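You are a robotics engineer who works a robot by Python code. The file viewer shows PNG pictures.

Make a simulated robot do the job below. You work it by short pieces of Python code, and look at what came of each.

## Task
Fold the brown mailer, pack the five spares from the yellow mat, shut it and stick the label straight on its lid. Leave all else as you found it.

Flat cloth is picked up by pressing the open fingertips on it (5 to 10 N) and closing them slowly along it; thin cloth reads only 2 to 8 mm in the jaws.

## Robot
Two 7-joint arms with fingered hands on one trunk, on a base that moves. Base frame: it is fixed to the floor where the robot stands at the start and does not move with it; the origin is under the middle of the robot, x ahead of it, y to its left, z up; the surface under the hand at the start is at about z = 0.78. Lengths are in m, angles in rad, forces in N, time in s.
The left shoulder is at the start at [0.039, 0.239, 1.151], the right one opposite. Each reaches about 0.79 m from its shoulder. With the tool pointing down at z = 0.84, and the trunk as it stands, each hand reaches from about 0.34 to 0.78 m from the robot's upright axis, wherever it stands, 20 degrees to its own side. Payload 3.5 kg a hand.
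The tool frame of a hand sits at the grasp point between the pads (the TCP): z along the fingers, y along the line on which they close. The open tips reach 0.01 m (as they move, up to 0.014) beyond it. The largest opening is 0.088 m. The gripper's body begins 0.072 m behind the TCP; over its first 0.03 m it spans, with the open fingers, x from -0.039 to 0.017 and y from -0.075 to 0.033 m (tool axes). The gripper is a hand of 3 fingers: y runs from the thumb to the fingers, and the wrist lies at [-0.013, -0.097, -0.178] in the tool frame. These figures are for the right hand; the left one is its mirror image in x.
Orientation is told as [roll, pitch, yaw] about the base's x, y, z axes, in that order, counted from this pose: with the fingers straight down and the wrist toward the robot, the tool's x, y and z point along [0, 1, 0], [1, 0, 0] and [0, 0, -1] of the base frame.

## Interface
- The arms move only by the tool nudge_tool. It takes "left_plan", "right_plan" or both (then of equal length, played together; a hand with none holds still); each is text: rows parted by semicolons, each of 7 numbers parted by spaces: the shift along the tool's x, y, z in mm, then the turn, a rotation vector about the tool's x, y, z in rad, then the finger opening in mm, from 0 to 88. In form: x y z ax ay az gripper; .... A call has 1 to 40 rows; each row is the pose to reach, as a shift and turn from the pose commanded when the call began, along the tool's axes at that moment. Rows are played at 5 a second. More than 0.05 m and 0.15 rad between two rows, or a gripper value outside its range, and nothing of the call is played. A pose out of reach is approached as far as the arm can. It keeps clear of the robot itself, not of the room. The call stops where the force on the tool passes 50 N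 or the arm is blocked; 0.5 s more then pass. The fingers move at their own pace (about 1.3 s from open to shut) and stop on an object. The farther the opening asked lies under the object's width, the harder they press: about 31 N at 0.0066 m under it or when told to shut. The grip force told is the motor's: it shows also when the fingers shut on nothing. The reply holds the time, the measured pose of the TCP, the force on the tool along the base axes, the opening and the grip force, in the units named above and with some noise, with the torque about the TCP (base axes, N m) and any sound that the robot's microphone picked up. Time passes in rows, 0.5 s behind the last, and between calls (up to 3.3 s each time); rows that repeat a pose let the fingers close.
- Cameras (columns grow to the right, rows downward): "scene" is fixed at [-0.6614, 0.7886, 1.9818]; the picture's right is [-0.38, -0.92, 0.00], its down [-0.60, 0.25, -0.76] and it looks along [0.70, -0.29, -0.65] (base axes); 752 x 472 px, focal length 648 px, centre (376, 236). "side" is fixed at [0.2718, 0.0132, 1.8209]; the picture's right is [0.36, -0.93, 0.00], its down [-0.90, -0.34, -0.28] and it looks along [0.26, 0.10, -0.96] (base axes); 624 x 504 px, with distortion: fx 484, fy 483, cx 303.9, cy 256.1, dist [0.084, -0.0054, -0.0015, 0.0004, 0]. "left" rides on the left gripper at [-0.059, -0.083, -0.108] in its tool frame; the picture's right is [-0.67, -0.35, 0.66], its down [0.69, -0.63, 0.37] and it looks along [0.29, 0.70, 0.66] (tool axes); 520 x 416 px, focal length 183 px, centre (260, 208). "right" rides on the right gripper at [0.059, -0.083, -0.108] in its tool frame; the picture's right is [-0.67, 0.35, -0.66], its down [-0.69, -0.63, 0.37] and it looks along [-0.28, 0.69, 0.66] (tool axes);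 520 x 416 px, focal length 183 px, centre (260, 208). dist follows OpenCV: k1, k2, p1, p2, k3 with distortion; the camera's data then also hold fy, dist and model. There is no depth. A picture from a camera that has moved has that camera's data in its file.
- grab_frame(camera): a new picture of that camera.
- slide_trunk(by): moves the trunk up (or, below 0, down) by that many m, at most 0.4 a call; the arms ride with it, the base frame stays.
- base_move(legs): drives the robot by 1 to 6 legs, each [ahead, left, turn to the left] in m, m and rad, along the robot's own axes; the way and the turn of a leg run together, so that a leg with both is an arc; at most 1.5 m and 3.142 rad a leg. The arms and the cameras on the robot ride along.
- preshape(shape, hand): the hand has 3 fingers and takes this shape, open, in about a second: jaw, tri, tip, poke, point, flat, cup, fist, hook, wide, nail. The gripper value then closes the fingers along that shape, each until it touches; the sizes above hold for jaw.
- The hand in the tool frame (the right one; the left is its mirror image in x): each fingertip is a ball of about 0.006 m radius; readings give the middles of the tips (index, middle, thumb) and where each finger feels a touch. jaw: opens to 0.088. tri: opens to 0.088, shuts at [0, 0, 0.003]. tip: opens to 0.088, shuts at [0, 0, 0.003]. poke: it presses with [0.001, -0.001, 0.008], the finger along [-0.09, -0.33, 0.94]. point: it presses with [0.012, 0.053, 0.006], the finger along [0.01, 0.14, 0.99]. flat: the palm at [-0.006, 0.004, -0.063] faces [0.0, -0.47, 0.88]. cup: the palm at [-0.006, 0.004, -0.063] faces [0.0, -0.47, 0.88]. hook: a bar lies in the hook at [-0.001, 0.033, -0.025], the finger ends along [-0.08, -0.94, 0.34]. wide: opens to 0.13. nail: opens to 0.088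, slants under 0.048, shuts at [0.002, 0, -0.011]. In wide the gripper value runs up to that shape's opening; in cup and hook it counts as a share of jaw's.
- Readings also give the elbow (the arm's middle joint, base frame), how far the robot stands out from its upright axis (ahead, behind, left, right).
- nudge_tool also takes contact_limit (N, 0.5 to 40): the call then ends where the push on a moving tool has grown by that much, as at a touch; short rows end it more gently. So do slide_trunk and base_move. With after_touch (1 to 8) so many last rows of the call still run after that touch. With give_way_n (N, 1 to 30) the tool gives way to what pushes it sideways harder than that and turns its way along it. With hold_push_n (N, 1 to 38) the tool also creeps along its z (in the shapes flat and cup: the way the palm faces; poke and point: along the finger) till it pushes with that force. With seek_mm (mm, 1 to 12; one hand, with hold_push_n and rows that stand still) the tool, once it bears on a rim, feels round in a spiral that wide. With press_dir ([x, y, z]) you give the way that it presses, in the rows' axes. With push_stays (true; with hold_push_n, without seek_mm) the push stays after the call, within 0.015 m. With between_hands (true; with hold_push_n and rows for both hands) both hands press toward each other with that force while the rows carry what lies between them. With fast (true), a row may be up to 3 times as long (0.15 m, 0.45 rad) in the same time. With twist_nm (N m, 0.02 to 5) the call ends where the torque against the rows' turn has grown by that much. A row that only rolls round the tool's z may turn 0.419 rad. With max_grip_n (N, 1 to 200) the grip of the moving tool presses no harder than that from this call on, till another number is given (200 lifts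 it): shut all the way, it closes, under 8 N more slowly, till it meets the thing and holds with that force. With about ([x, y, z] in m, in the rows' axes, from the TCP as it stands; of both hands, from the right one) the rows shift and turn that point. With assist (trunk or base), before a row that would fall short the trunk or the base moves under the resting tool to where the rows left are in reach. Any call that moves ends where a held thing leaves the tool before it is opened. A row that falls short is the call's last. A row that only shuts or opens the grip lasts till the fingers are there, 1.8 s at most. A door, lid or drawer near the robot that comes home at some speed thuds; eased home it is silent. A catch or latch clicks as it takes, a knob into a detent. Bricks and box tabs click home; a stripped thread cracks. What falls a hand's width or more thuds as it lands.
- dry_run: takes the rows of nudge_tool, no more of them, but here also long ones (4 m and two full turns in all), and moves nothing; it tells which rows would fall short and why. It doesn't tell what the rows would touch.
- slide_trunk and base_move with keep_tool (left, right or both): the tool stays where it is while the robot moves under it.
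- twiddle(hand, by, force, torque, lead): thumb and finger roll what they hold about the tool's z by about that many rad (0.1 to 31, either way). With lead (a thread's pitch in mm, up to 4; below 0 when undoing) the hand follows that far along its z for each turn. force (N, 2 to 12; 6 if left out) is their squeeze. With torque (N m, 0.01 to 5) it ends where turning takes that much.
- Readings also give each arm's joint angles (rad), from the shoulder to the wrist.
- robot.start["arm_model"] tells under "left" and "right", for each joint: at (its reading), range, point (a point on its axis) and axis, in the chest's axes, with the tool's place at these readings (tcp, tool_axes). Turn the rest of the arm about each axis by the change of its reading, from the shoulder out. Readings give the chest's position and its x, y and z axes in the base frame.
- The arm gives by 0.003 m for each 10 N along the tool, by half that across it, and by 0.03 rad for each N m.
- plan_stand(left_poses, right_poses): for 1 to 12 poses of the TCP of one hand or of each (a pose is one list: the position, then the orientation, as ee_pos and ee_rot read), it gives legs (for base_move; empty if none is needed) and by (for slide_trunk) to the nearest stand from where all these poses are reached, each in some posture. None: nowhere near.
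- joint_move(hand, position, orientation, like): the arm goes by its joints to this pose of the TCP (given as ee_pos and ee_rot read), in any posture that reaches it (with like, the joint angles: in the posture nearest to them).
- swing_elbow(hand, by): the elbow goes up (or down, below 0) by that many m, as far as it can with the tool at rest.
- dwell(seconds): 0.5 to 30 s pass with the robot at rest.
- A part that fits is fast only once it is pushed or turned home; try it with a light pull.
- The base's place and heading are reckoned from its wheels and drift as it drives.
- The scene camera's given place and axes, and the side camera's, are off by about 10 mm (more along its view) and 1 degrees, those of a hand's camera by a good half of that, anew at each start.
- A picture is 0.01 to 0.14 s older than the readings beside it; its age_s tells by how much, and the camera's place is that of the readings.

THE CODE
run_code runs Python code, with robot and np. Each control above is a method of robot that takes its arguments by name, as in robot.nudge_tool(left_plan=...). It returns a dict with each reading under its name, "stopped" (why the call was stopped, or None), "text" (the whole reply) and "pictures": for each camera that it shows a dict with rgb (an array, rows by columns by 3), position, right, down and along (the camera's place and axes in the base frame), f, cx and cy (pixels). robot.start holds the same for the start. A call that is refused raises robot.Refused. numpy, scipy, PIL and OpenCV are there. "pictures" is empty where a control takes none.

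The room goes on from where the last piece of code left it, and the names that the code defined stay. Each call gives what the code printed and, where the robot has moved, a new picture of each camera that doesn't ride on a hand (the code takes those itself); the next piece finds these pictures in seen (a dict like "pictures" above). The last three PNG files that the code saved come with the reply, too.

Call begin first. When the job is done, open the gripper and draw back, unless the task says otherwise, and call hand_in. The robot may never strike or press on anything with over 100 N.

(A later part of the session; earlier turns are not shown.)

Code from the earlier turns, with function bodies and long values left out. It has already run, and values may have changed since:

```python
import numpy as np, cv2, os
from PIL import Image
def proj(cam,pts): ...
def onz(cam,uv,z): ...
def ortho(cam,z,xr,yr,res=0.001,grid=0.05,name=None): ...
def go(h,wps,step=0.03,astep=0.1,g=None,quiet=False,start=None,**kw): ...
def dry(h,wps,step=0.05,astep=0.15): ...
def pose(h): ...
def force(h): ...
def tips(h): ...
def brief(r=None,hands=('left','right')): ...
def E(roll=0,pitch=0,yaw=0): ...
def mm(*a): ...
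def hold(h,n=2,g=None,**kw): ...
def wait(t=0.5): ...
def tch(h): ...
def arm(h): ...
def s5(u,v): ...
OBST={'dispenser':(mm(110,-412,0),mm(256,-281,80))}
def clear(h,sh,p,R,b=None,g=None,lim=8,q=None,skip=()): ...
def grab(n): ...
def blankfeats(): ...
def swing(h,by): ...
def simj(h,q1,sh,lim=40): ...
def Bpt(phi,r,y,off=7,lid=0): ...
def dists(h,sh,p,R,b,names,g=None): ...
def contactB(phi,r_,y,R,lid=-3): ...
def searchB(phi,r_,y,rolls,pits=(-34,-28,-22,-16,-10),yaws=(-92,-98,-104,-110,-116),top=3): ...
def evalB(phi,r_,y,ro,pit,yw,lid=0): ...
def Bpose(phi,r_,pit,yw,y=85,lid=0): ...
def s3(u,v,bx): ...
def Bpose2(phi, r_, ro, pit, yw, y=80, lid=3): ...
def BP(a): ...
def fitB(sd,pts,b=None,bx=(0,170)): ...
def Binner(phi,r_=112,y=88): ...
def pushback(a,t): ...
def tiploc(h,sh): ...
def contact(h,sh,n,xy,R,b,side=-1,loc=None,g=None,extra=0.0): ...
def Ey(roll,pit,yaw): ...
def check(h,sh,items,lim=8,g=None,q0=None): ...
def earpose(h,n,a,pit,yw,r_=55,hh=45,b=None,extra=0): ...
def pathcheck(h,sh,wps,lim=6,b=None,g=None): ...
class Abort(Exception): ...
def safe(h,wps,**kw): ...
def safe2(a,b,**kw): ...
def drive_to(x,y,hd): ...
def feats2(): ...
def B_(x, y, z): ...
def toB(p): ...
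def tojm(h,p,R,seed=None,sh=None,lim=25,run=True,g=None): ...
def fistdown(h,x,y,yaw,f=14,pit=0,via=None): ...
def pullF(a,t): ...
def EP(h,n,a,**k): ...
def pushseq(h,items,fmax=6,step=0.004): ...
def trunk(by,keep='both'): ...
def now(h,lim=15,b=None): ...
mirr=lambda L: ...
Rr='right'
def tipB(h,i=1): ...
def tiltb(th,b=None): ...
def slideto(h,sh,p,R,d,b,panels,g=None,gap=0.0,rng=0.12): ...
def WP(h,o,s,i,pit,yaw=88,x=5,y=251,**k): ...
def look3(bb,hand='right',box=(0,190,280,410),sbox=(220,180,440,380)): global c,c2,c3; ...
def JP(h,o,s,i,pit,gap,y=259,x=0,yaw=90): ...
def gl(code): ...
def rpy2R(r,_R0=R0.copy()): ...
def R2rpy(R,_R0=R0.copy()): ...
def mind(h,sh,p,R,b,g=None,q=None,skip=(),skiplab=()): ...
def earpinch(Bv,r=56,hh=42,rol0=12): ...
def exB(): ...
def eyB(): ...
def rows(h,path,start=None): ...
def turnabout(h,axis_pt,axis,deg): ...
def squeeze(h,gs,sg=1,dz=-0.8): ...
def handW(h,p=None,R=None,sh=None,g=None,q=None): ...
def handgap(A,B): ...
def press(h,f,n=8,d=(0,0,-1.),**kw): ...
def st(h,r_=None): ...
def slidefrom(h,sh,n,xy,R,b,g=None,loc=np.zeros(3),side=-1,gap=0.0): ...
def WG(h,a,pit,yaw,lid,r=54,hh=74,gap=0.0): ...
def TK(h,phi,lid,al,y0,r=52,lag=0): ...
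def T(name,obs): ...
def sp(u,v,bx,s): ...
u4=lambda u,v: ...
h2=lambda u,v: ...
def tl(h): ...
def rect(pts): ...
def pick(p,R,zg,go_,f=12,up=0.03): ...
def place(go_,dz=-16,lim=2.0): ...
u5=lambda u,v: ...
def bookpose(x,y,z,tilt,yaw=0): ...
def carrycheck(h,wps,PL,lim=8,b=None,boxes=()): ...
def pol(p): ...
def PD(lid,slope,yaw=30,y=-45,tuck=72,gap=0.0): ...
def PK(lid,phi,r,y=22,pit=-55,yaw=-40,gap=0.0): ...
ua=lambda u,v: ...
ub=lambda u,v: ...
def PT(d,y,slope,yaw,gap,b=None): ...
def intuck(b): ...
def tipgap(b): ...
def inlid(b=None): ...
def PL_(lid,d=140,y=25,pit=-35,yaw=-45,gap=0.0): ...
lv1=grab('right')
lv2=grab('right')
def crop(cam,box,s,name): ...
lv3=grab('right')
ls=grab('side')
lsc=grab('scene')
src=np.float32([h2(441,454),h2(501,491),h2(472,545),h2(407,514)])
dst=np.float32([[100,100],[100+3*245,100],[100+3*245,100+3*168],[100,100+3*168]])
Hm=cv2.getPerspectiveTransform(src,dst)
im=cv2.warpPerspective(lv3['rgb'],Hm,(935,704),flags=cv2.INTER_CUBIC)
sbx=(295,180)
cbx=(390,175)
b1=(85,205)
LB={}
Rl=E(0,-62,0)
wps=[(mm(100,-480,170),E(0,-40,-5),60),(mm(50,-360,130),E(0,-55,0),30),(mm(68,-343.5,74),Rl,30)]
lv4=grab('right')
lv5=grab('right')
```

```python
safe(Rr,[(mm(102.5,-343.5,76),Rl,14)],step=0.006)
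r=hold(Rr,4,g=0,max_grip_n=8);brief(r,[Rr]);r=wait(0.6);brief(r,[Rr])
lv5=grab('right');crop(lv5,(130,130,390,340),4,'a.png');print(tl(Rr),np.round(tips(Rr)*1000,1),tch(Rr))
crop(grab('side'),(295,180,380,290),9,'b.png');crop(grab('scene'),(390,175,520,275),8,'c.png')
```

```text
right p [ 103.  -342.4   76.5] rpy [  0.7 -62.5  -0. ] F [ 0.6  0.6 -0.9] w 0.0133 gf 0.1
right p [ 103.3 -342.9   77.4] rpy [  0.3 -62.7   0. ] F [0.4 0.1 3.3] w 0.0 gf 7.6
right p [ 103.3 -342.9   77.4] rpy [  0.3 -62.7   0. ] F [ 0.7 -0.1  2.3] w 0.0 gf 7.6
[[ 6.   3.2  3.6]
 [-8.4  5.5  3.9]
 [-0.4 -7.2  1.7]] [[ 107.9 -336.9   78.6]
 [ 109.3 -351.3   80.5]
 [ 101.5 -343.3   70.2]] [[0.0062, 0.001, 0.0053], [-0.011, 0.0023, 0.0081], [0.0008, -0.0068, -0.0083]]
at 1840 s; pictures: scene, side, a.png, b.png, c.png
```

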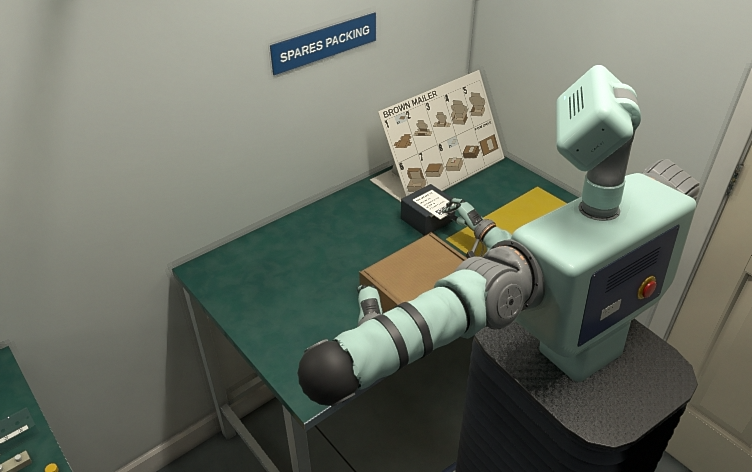

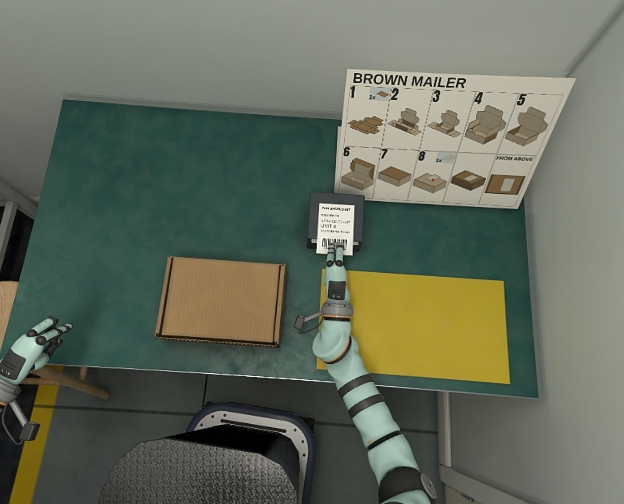

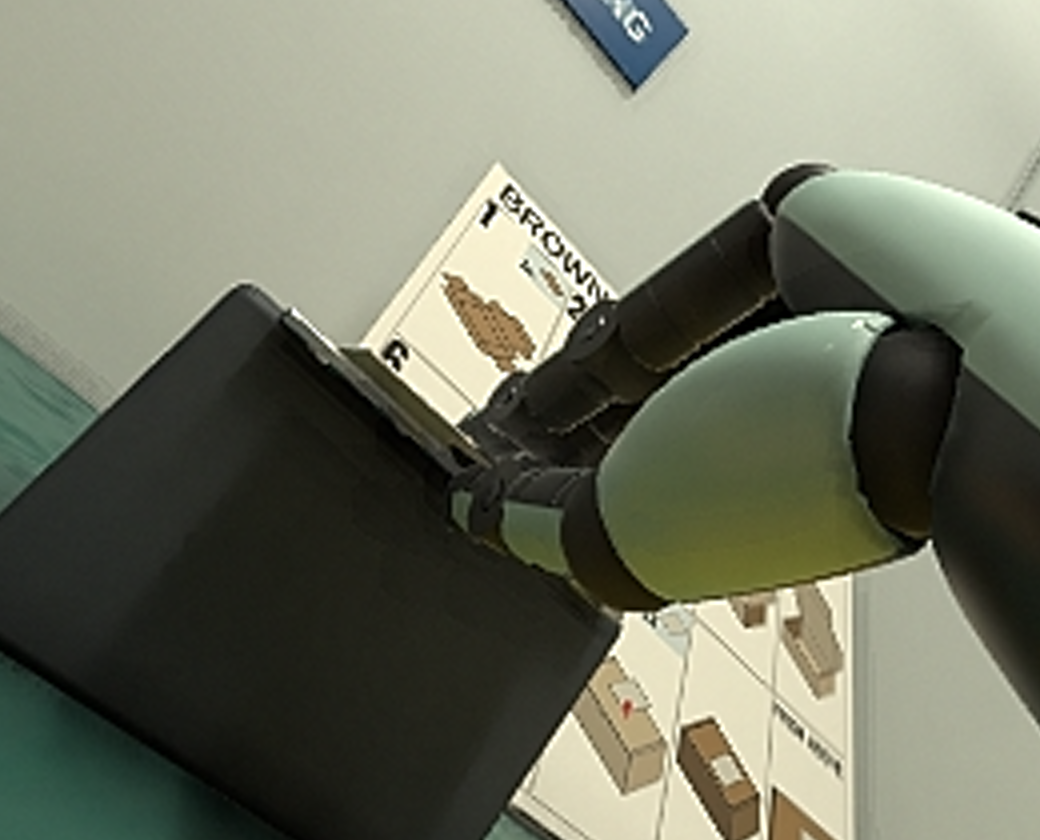

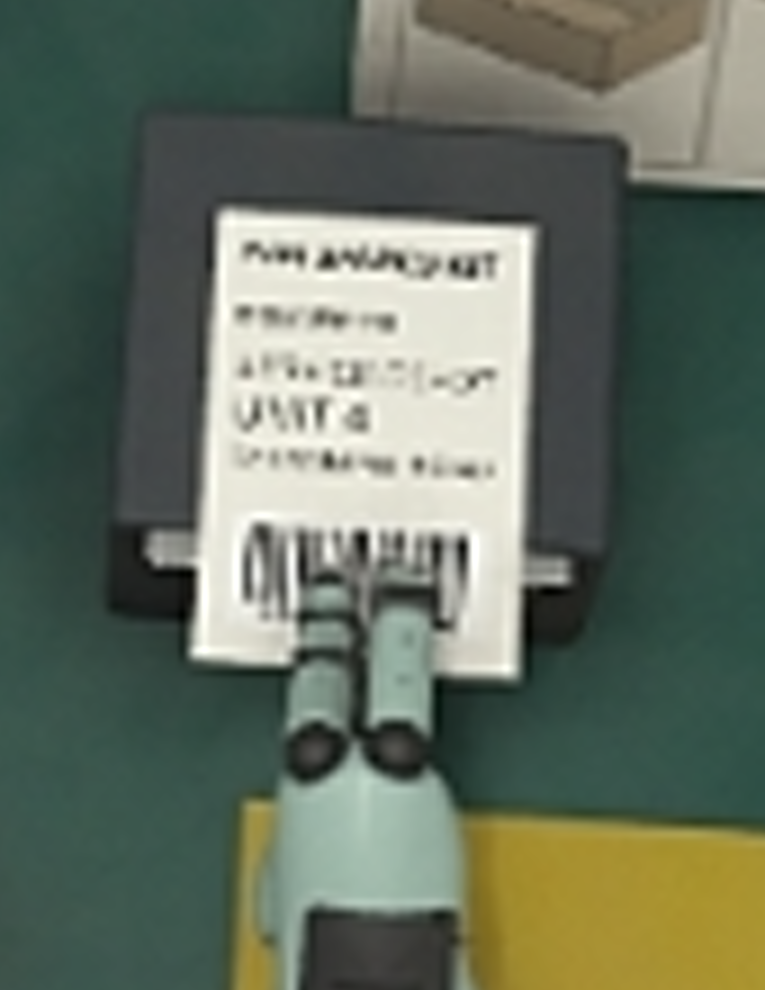

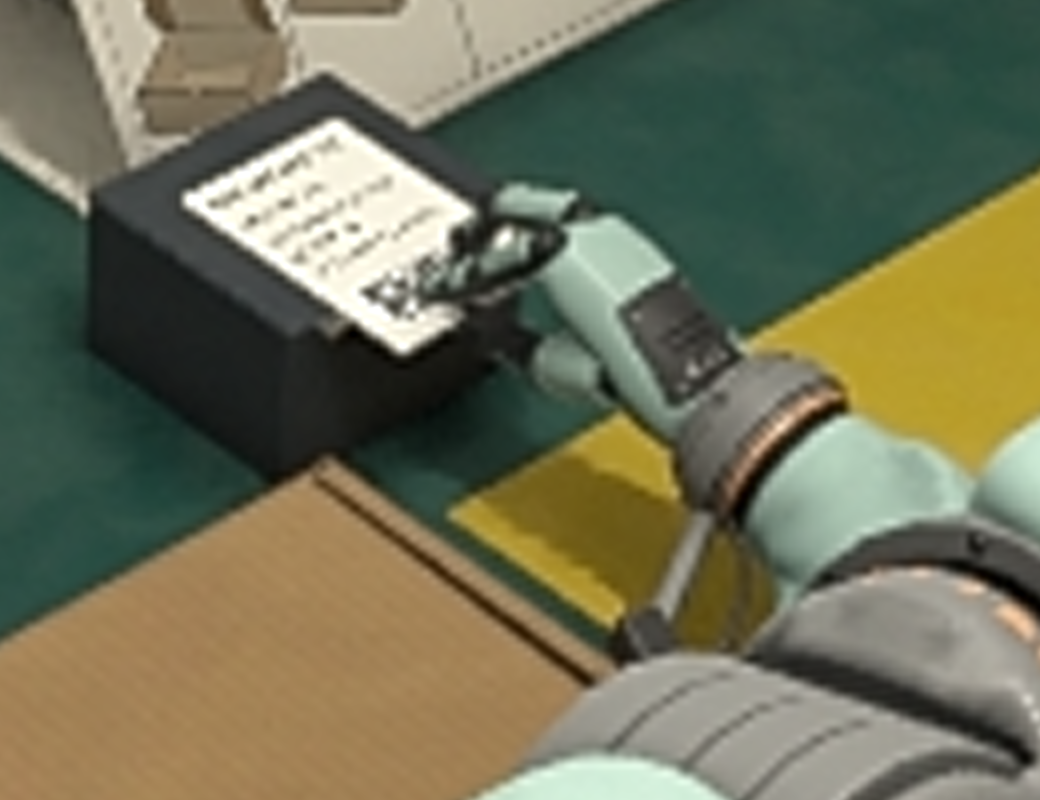

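```python
p0_,R0_=pose(Rr)
for dz in (2,4,6,8):
    r=go(Rr,[(p0_+mm(0,0,dz),R0_)],step=0.001,quiet=True);print(dz,np.round(force(Rr),1),tl(Rr).ravel(),tch(Rr),r['stopped'])
    if r['stopped'] or np.linalg.norm(force(Rr))>6: break
lv5=grab('right');crop(lv5,(130,130,390,340),4,'a.png')
crop(grab('side'),(295,180,380,290),9,'b.png');crop(grab('scene'),(390,175,520,275),8,'c.png')
```

```text
2 [1.2 0.5 2.5] [ 6.   3.2  3.6 -9.3  3.7  2.4 -0.4 -7.2  1.7] [[0.0043, -0.0001, 0.0052], [-0.0096, 0.0014, 0.0062], [0.0012, -0.0063, -0.0077]] None
4 [ 0.9 -0.5  0.8] [ 5.3  3.1  2.6 -9.5  4.7  2.8  0.1 -7.   3. ] [[0.0045, -0.0003, 0.005], [-0.0098, -0.0004, 0.0057], [0.0006, -0.0074, -0.0069]] None
6 [-0.4  0.2  0.8] [ 5.3  2.2  3.2 -9.5  4.7  2.8  0.4 -6.5  2.1] [[0.0045, -0.0002, 0.0051], [-0.0098, -0.0005, 0.004], [0.0018, -0.0057, -0.0062]] None
8 [0.1 0.4 0.8] [ 5.3  2.2  3.2 -9.7  4.7  2.9  0.2 -6.3  2.5] [[0.0053, -0.0014, 0.0042], [-0.0087, 0.0004, 0.0049], [-0.0003, -0.005, -0.0052]] None
at 1844 s; pictures: scene, side, a.png, b.png, c.png
```

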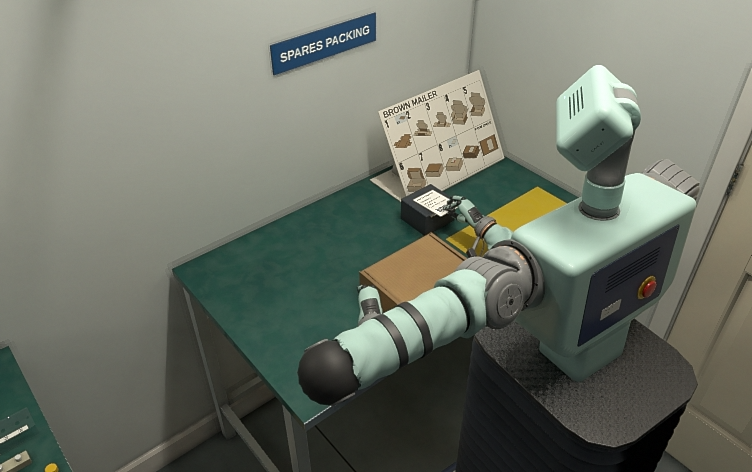

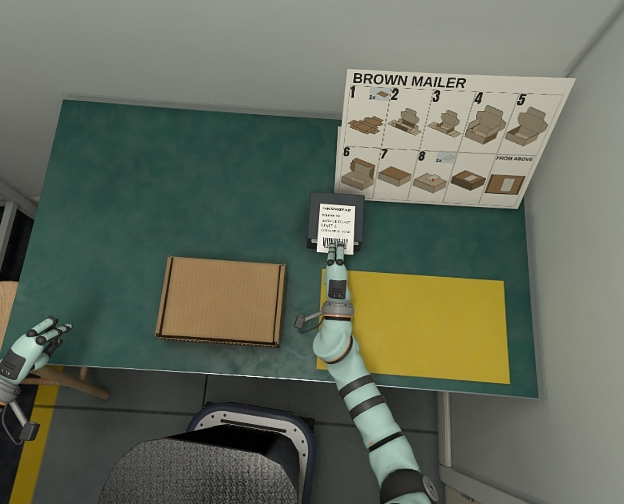

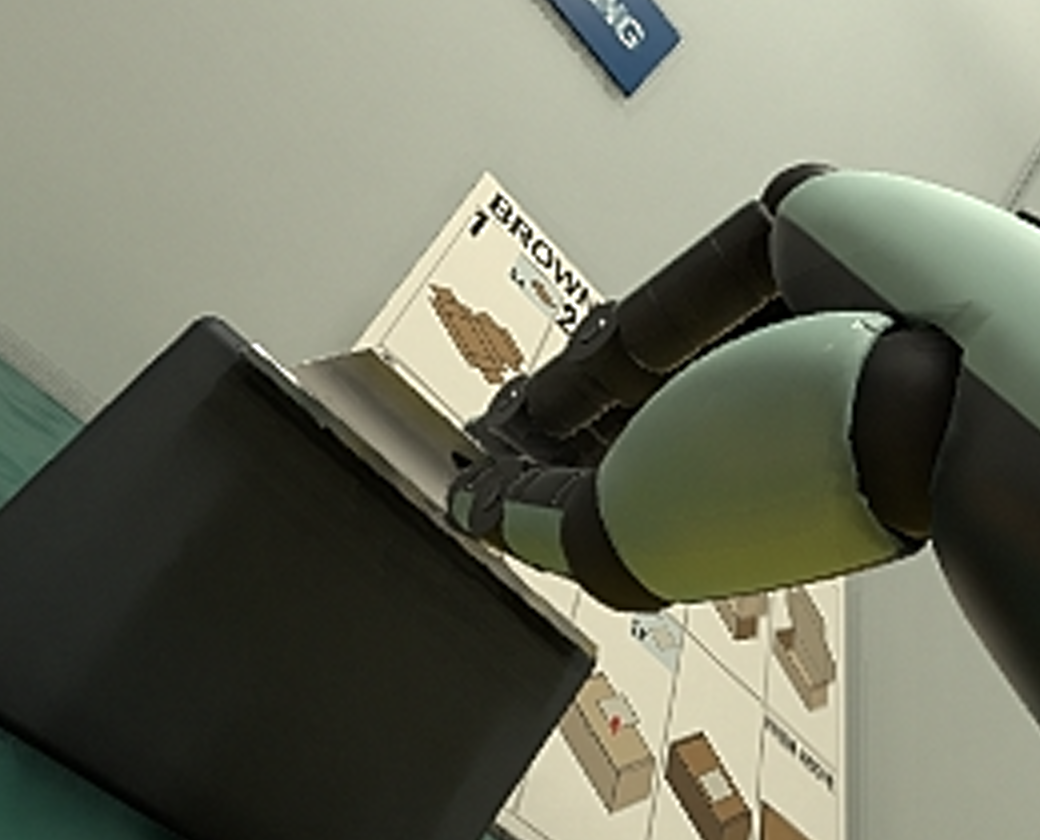

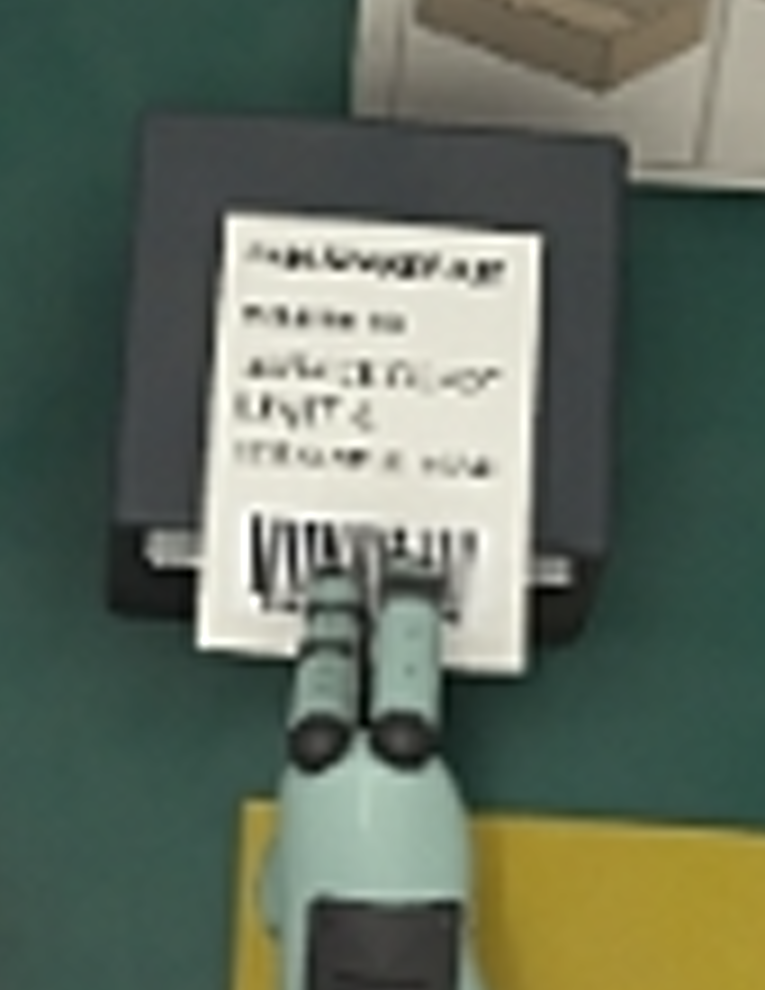

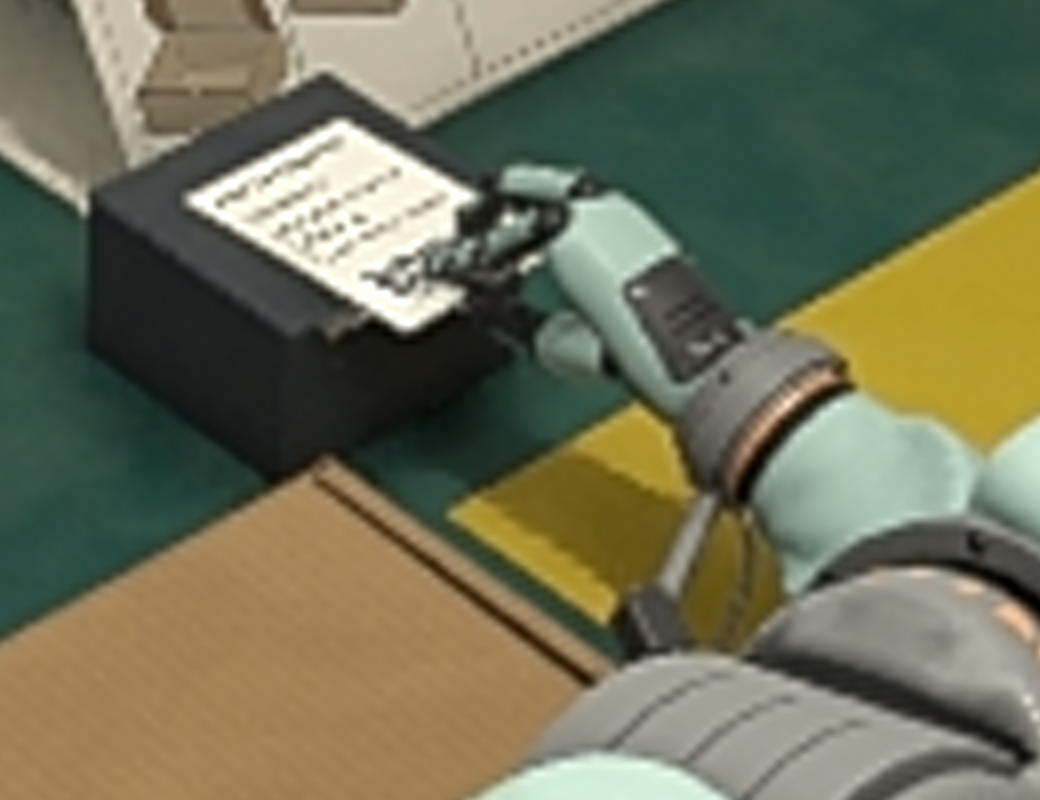

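```python
for dz,th in ((16,-63),(26,-65),(40,-68),(60,-72)):
    r=go(Rr,[(p0_+mm(0,0,dz),E(0,th,0))],step=0.003,astep=0.02,quiet=True);print(dz,np.round(force(Rr),1),tl(Rr).ravel(),tch(Rr),r['stopped'])
    if r['stopped'] or np.linalg.norm(force(Rr))>6: break
wait(0.6);brief(hands=[Rr])
lv5=grab('right');crop(lv5,(130,130,390,340),4,'a.png')
ls=grab('side');lsc=grab('scene');crop(ls,(295,180,380,290),9,'b.png');crop(lsc,(390,160,520,260),8,'c.png')
```

```text
16 [ 0.2 -1.2  0.3] [ 5.2  4.2  3.4 -9.   5.2  2.6  0.1 -5.   1.7] [[0.0051, 0.0012, 0.0042], [-0.009, 0.0018, 0.0052], [0.0, -0.0015, 0.0]] None
26 [0.4 0.5 0.2] [ 5.2  4.2  3.4 -9.2  5.1  4.6 -0.8 -4.   1.6] [[0.0049, 0.0003, 0.0036], [-0.009, 0.0009, 0.0052], [-0.0002, -0.0015, 0.0011]] None
40 [ 0.4 -0.3  0. ] [ 5.2  4.2  3.4 -9.2  5.1  4.6 -0.8 -4.   1.6] [[0.0045, -0.0007, 0.0034], [-0.0088, 0.0008, 0.0048], [-0.0003, 0.0005, 0.002]] None
60 [ 0.4 -0.  -0.4] [ 5.2  4.2  3.4 -9.2  4.   4.7 -0.8 -4.   1.6] [[0.0048, -0.0006, 0.0024], [-0.0097, -0.0004, 0.0029], [0.0002, -0.0004, 0.0025]] None
right p [ 104.3 -343.3  135. ] rpy [ -0.  -71.8   0.3] F [0.6 0.1 0.1] w 0.0 gf 8.0
at 1850 s; pictures: scene, side, a.png, b.png, c.png
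```

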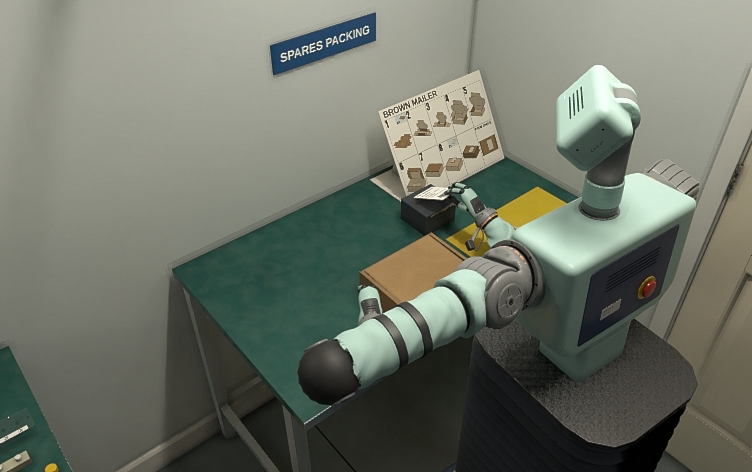

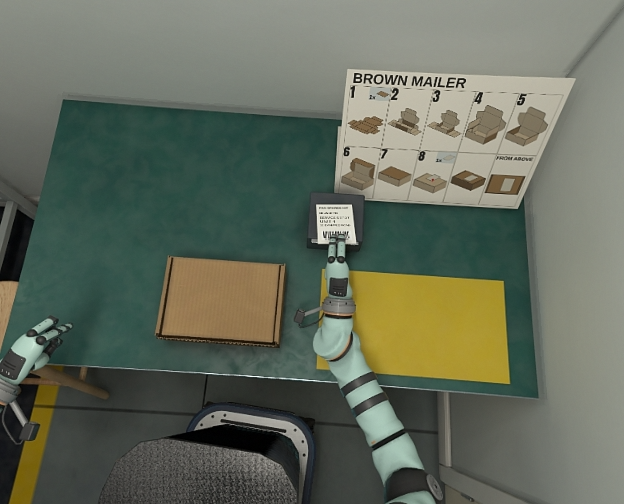

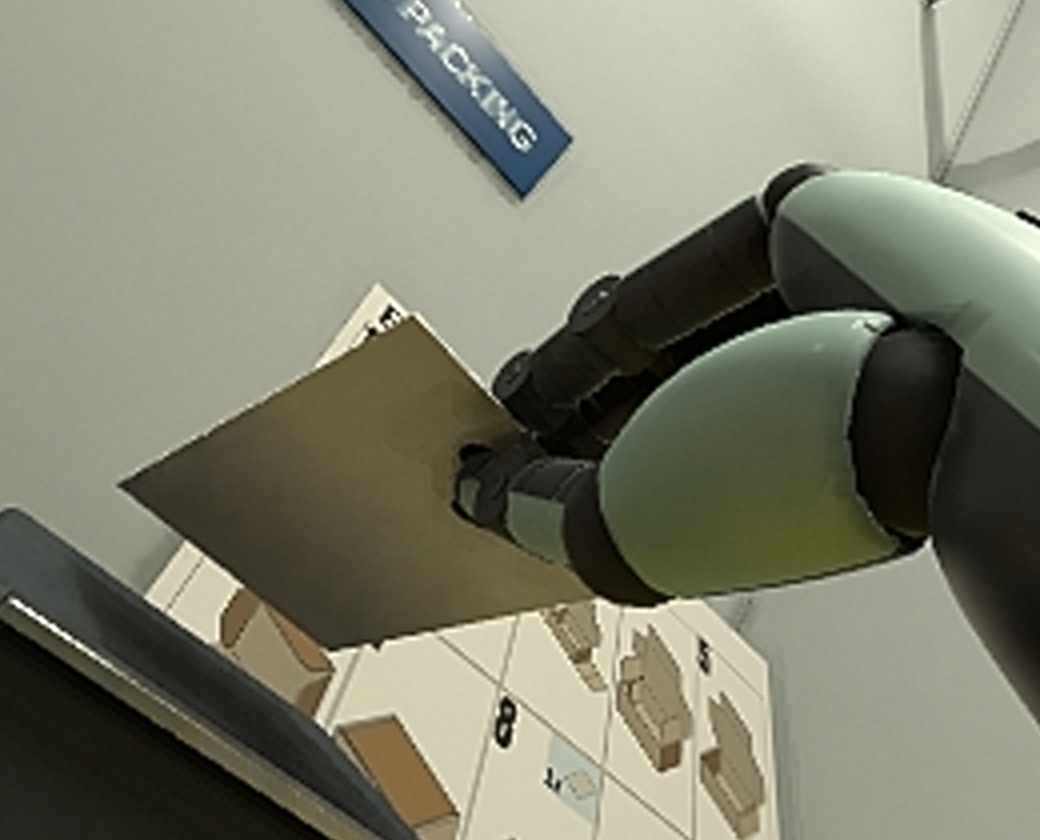

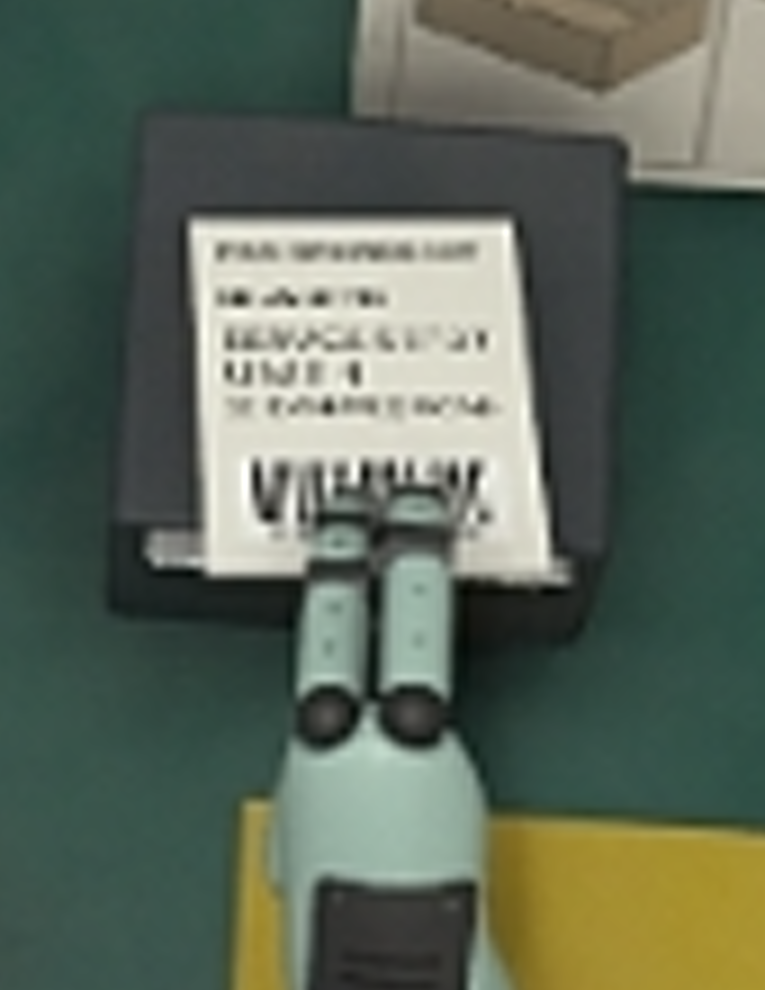

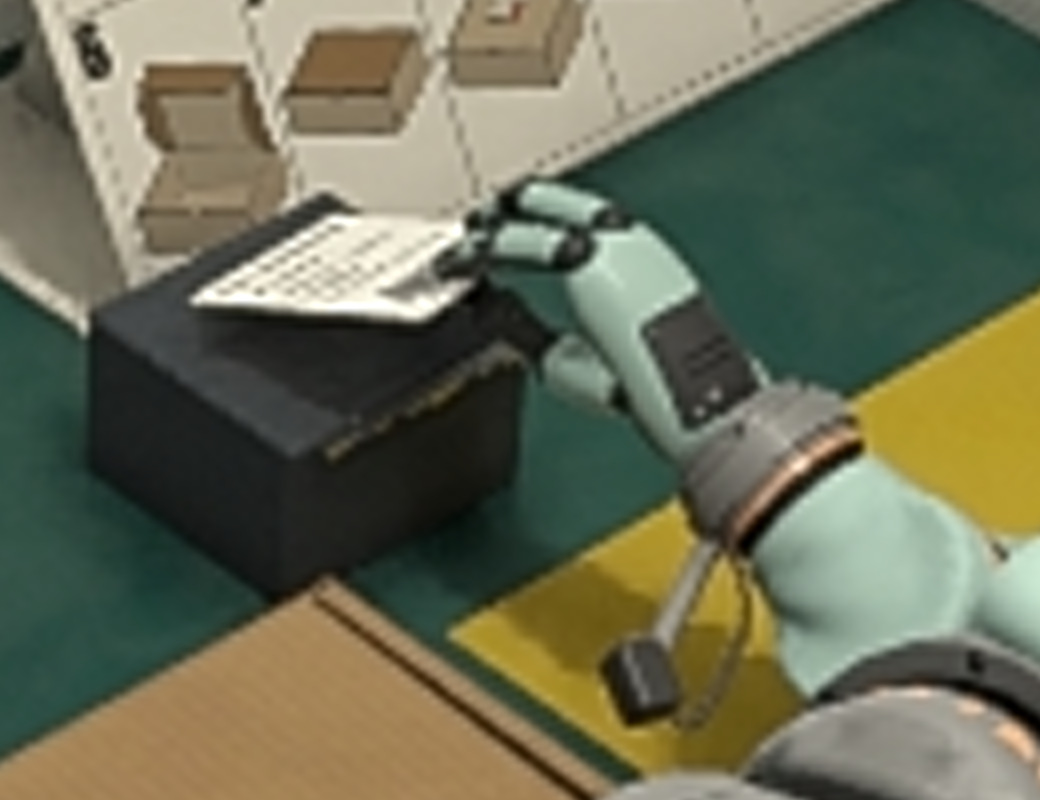

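```python
w_=[(p0_+mm(0,0,85),E(0,-76,0)),(p0_+mm(-10,0,105),E(0,-84,0))]
print(dry(Rr,w_)[:300])
r=safe(Rr,w_,step=0.006,astep=0.03);wait(1.0);arm(Rr);print(tl(Rr),tch(Rr))
lv5=grab('right');crop(lv5,(130,130,390,340),4,'a.png')
ls=grab('side');lsc=grab('scene');crop(ls,(295,170,380,280),9,'b.png');crop(lsc,(390,150,520,250),8,'c.png');P5=pose(Rr)
```

```text
every row is in reach
right fingertips at the last pose, as now bent (base frame): [[0.575, 0.062, 0.968], [0.58, 0.049, 0.968], [0.575, 0.057, 0.96]]
right p [  92.1 -342.4  184.6] rpy [ -0.6 -83.9   0.9] F [ 0.2 -0.2 -0.4] w 0.0 gf 8.0
right q [0.358, 0.428, -0.654, 1.468, -1.726, -0.995, 2.648] elbow [-342. -493.  171.] wrist [ -96. -357.  110.]
[[ 5.2  4.2  3.4]
 [-8.9  3.9  3.2]
 [ 1.3 -3.7  2.1]] [[0.0053, -0.0007, 0.0028], [-0.0098, -0.0003, 0.0034], [0.0015, -0.0004, 0.0021]]
at 1853 s; pictures: scene, side, a.png, b.png, c.png
```

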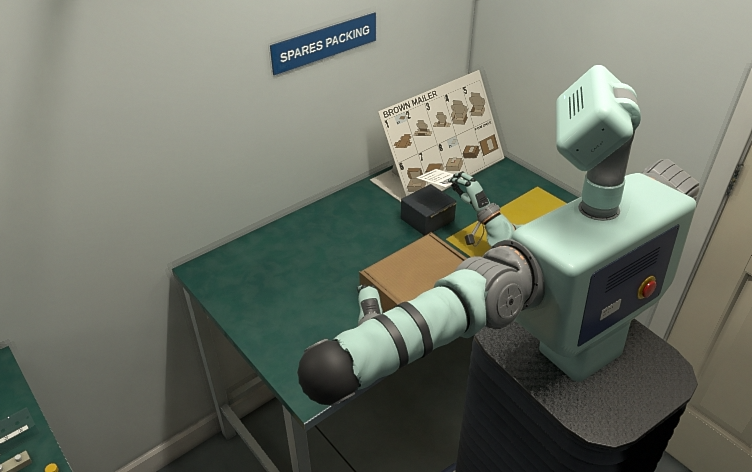

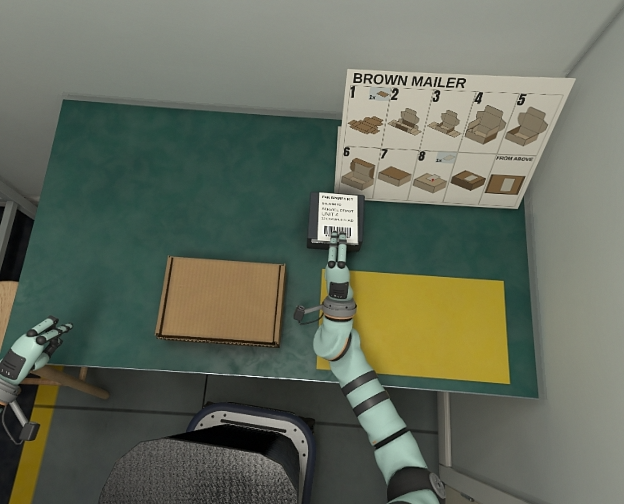

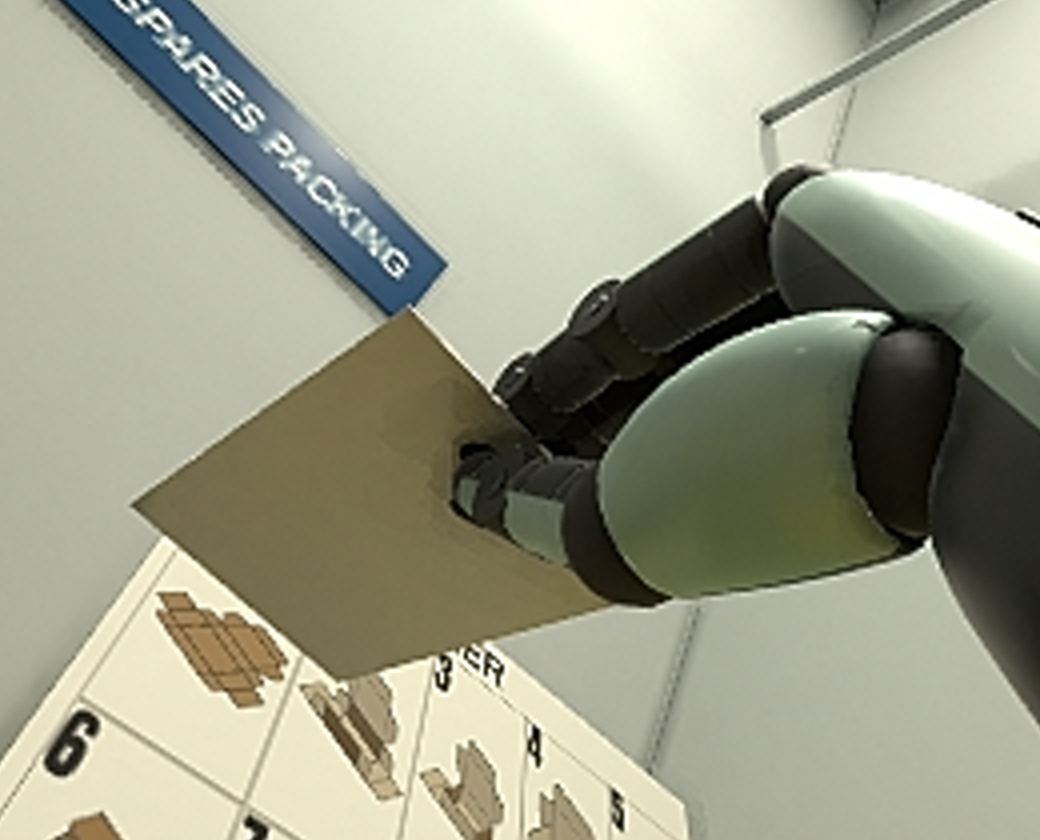

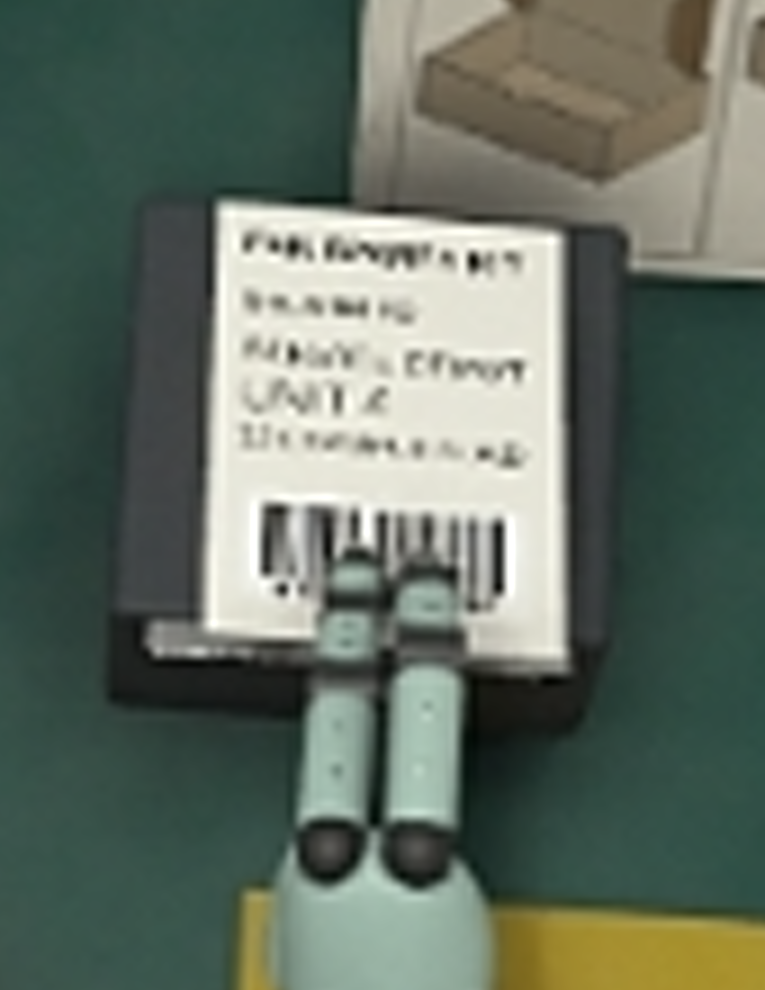

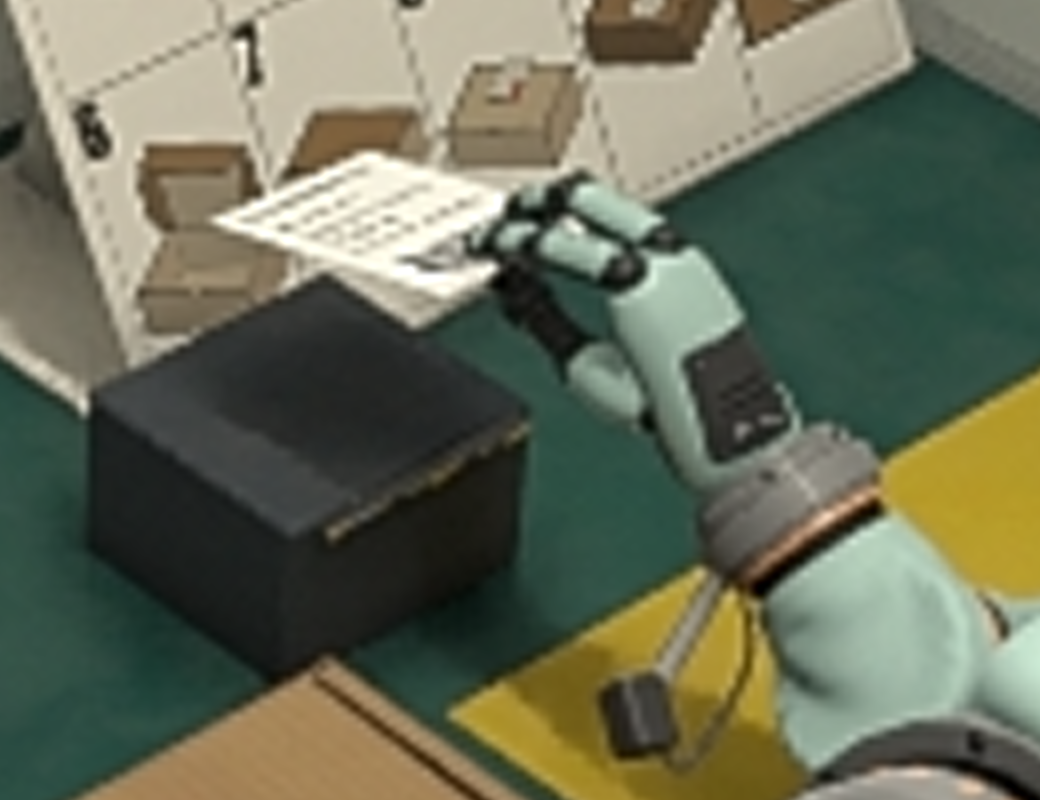

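```python
sbx=(295,170);cbx=(390,150);hb=(130,130)
LH={}
LH['FL']=T('farL',[(ls,sp(217,199,sbx,9)),(lsc,sp(210,219,cbx,8)),(lv5,sp(131,505,hb,4))])
LH['FR']=T('farR',[(ls,sp(562,232,sbx,9)),(lsc,sp(366,149,cbx,8)),(lv5,sp(337,681,hb,4))])
LH['NL']=T('nearL',[(ls,sp(201,630,sbx,9)),(lsc,sp(441,297,cbx,8)),(lv5,sp(411,306,hb,4))])
print(onz(ls,sp(568,661,sbx,9),0.183))
LT={k:P5[1].T@(v-P5[0])*1000 for k,v in LH.items()};print({k:np.round(v,1) for k,v in LT.items()})
print(np.linalg.norm(LH['FL']-LH['FR']),np.linalg.norm(LH['FL']-LH['NL']))
c=ls;c2=lsc
crop(ls,(145,245,300,360),8,'a.png');crop(lsc,(350,225,480,335),8,'b.png')
im=ortho(ls,0.078,(-0.125,0.09),(-0.265,0.025),res=0.00025,name='c.png')
```

```text
farL [ 193.8 -303.3  161.9] [[np.float64(0.1), np.float64(0.2)], [np.float64(0.1), np.float64(-0.3)], [np.float64(-1.1), np.float64(0.0)]]
farR [ 193.7 -379.1  157.5] 
nearL [  83.  -305.   190.1] [[np.float64(-0.1), np.float64(0.4)], [np.float64(0.5), np.float64(-0.5)], [np.float64(-2.8), np.float64(0.1)]]
[ 0.0844 -0.3823  0.183 ]
{'FL': array([ 38.6, -11.7, 103.8]), 'FR': array([-37.2, -16.2, 103.7]), 'NL': array([37.5,  4.7, -9.4])}
0.0759593505104306 0.11432999748806291
at 1853 s; pictures: a.png, b.png, c.png
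```

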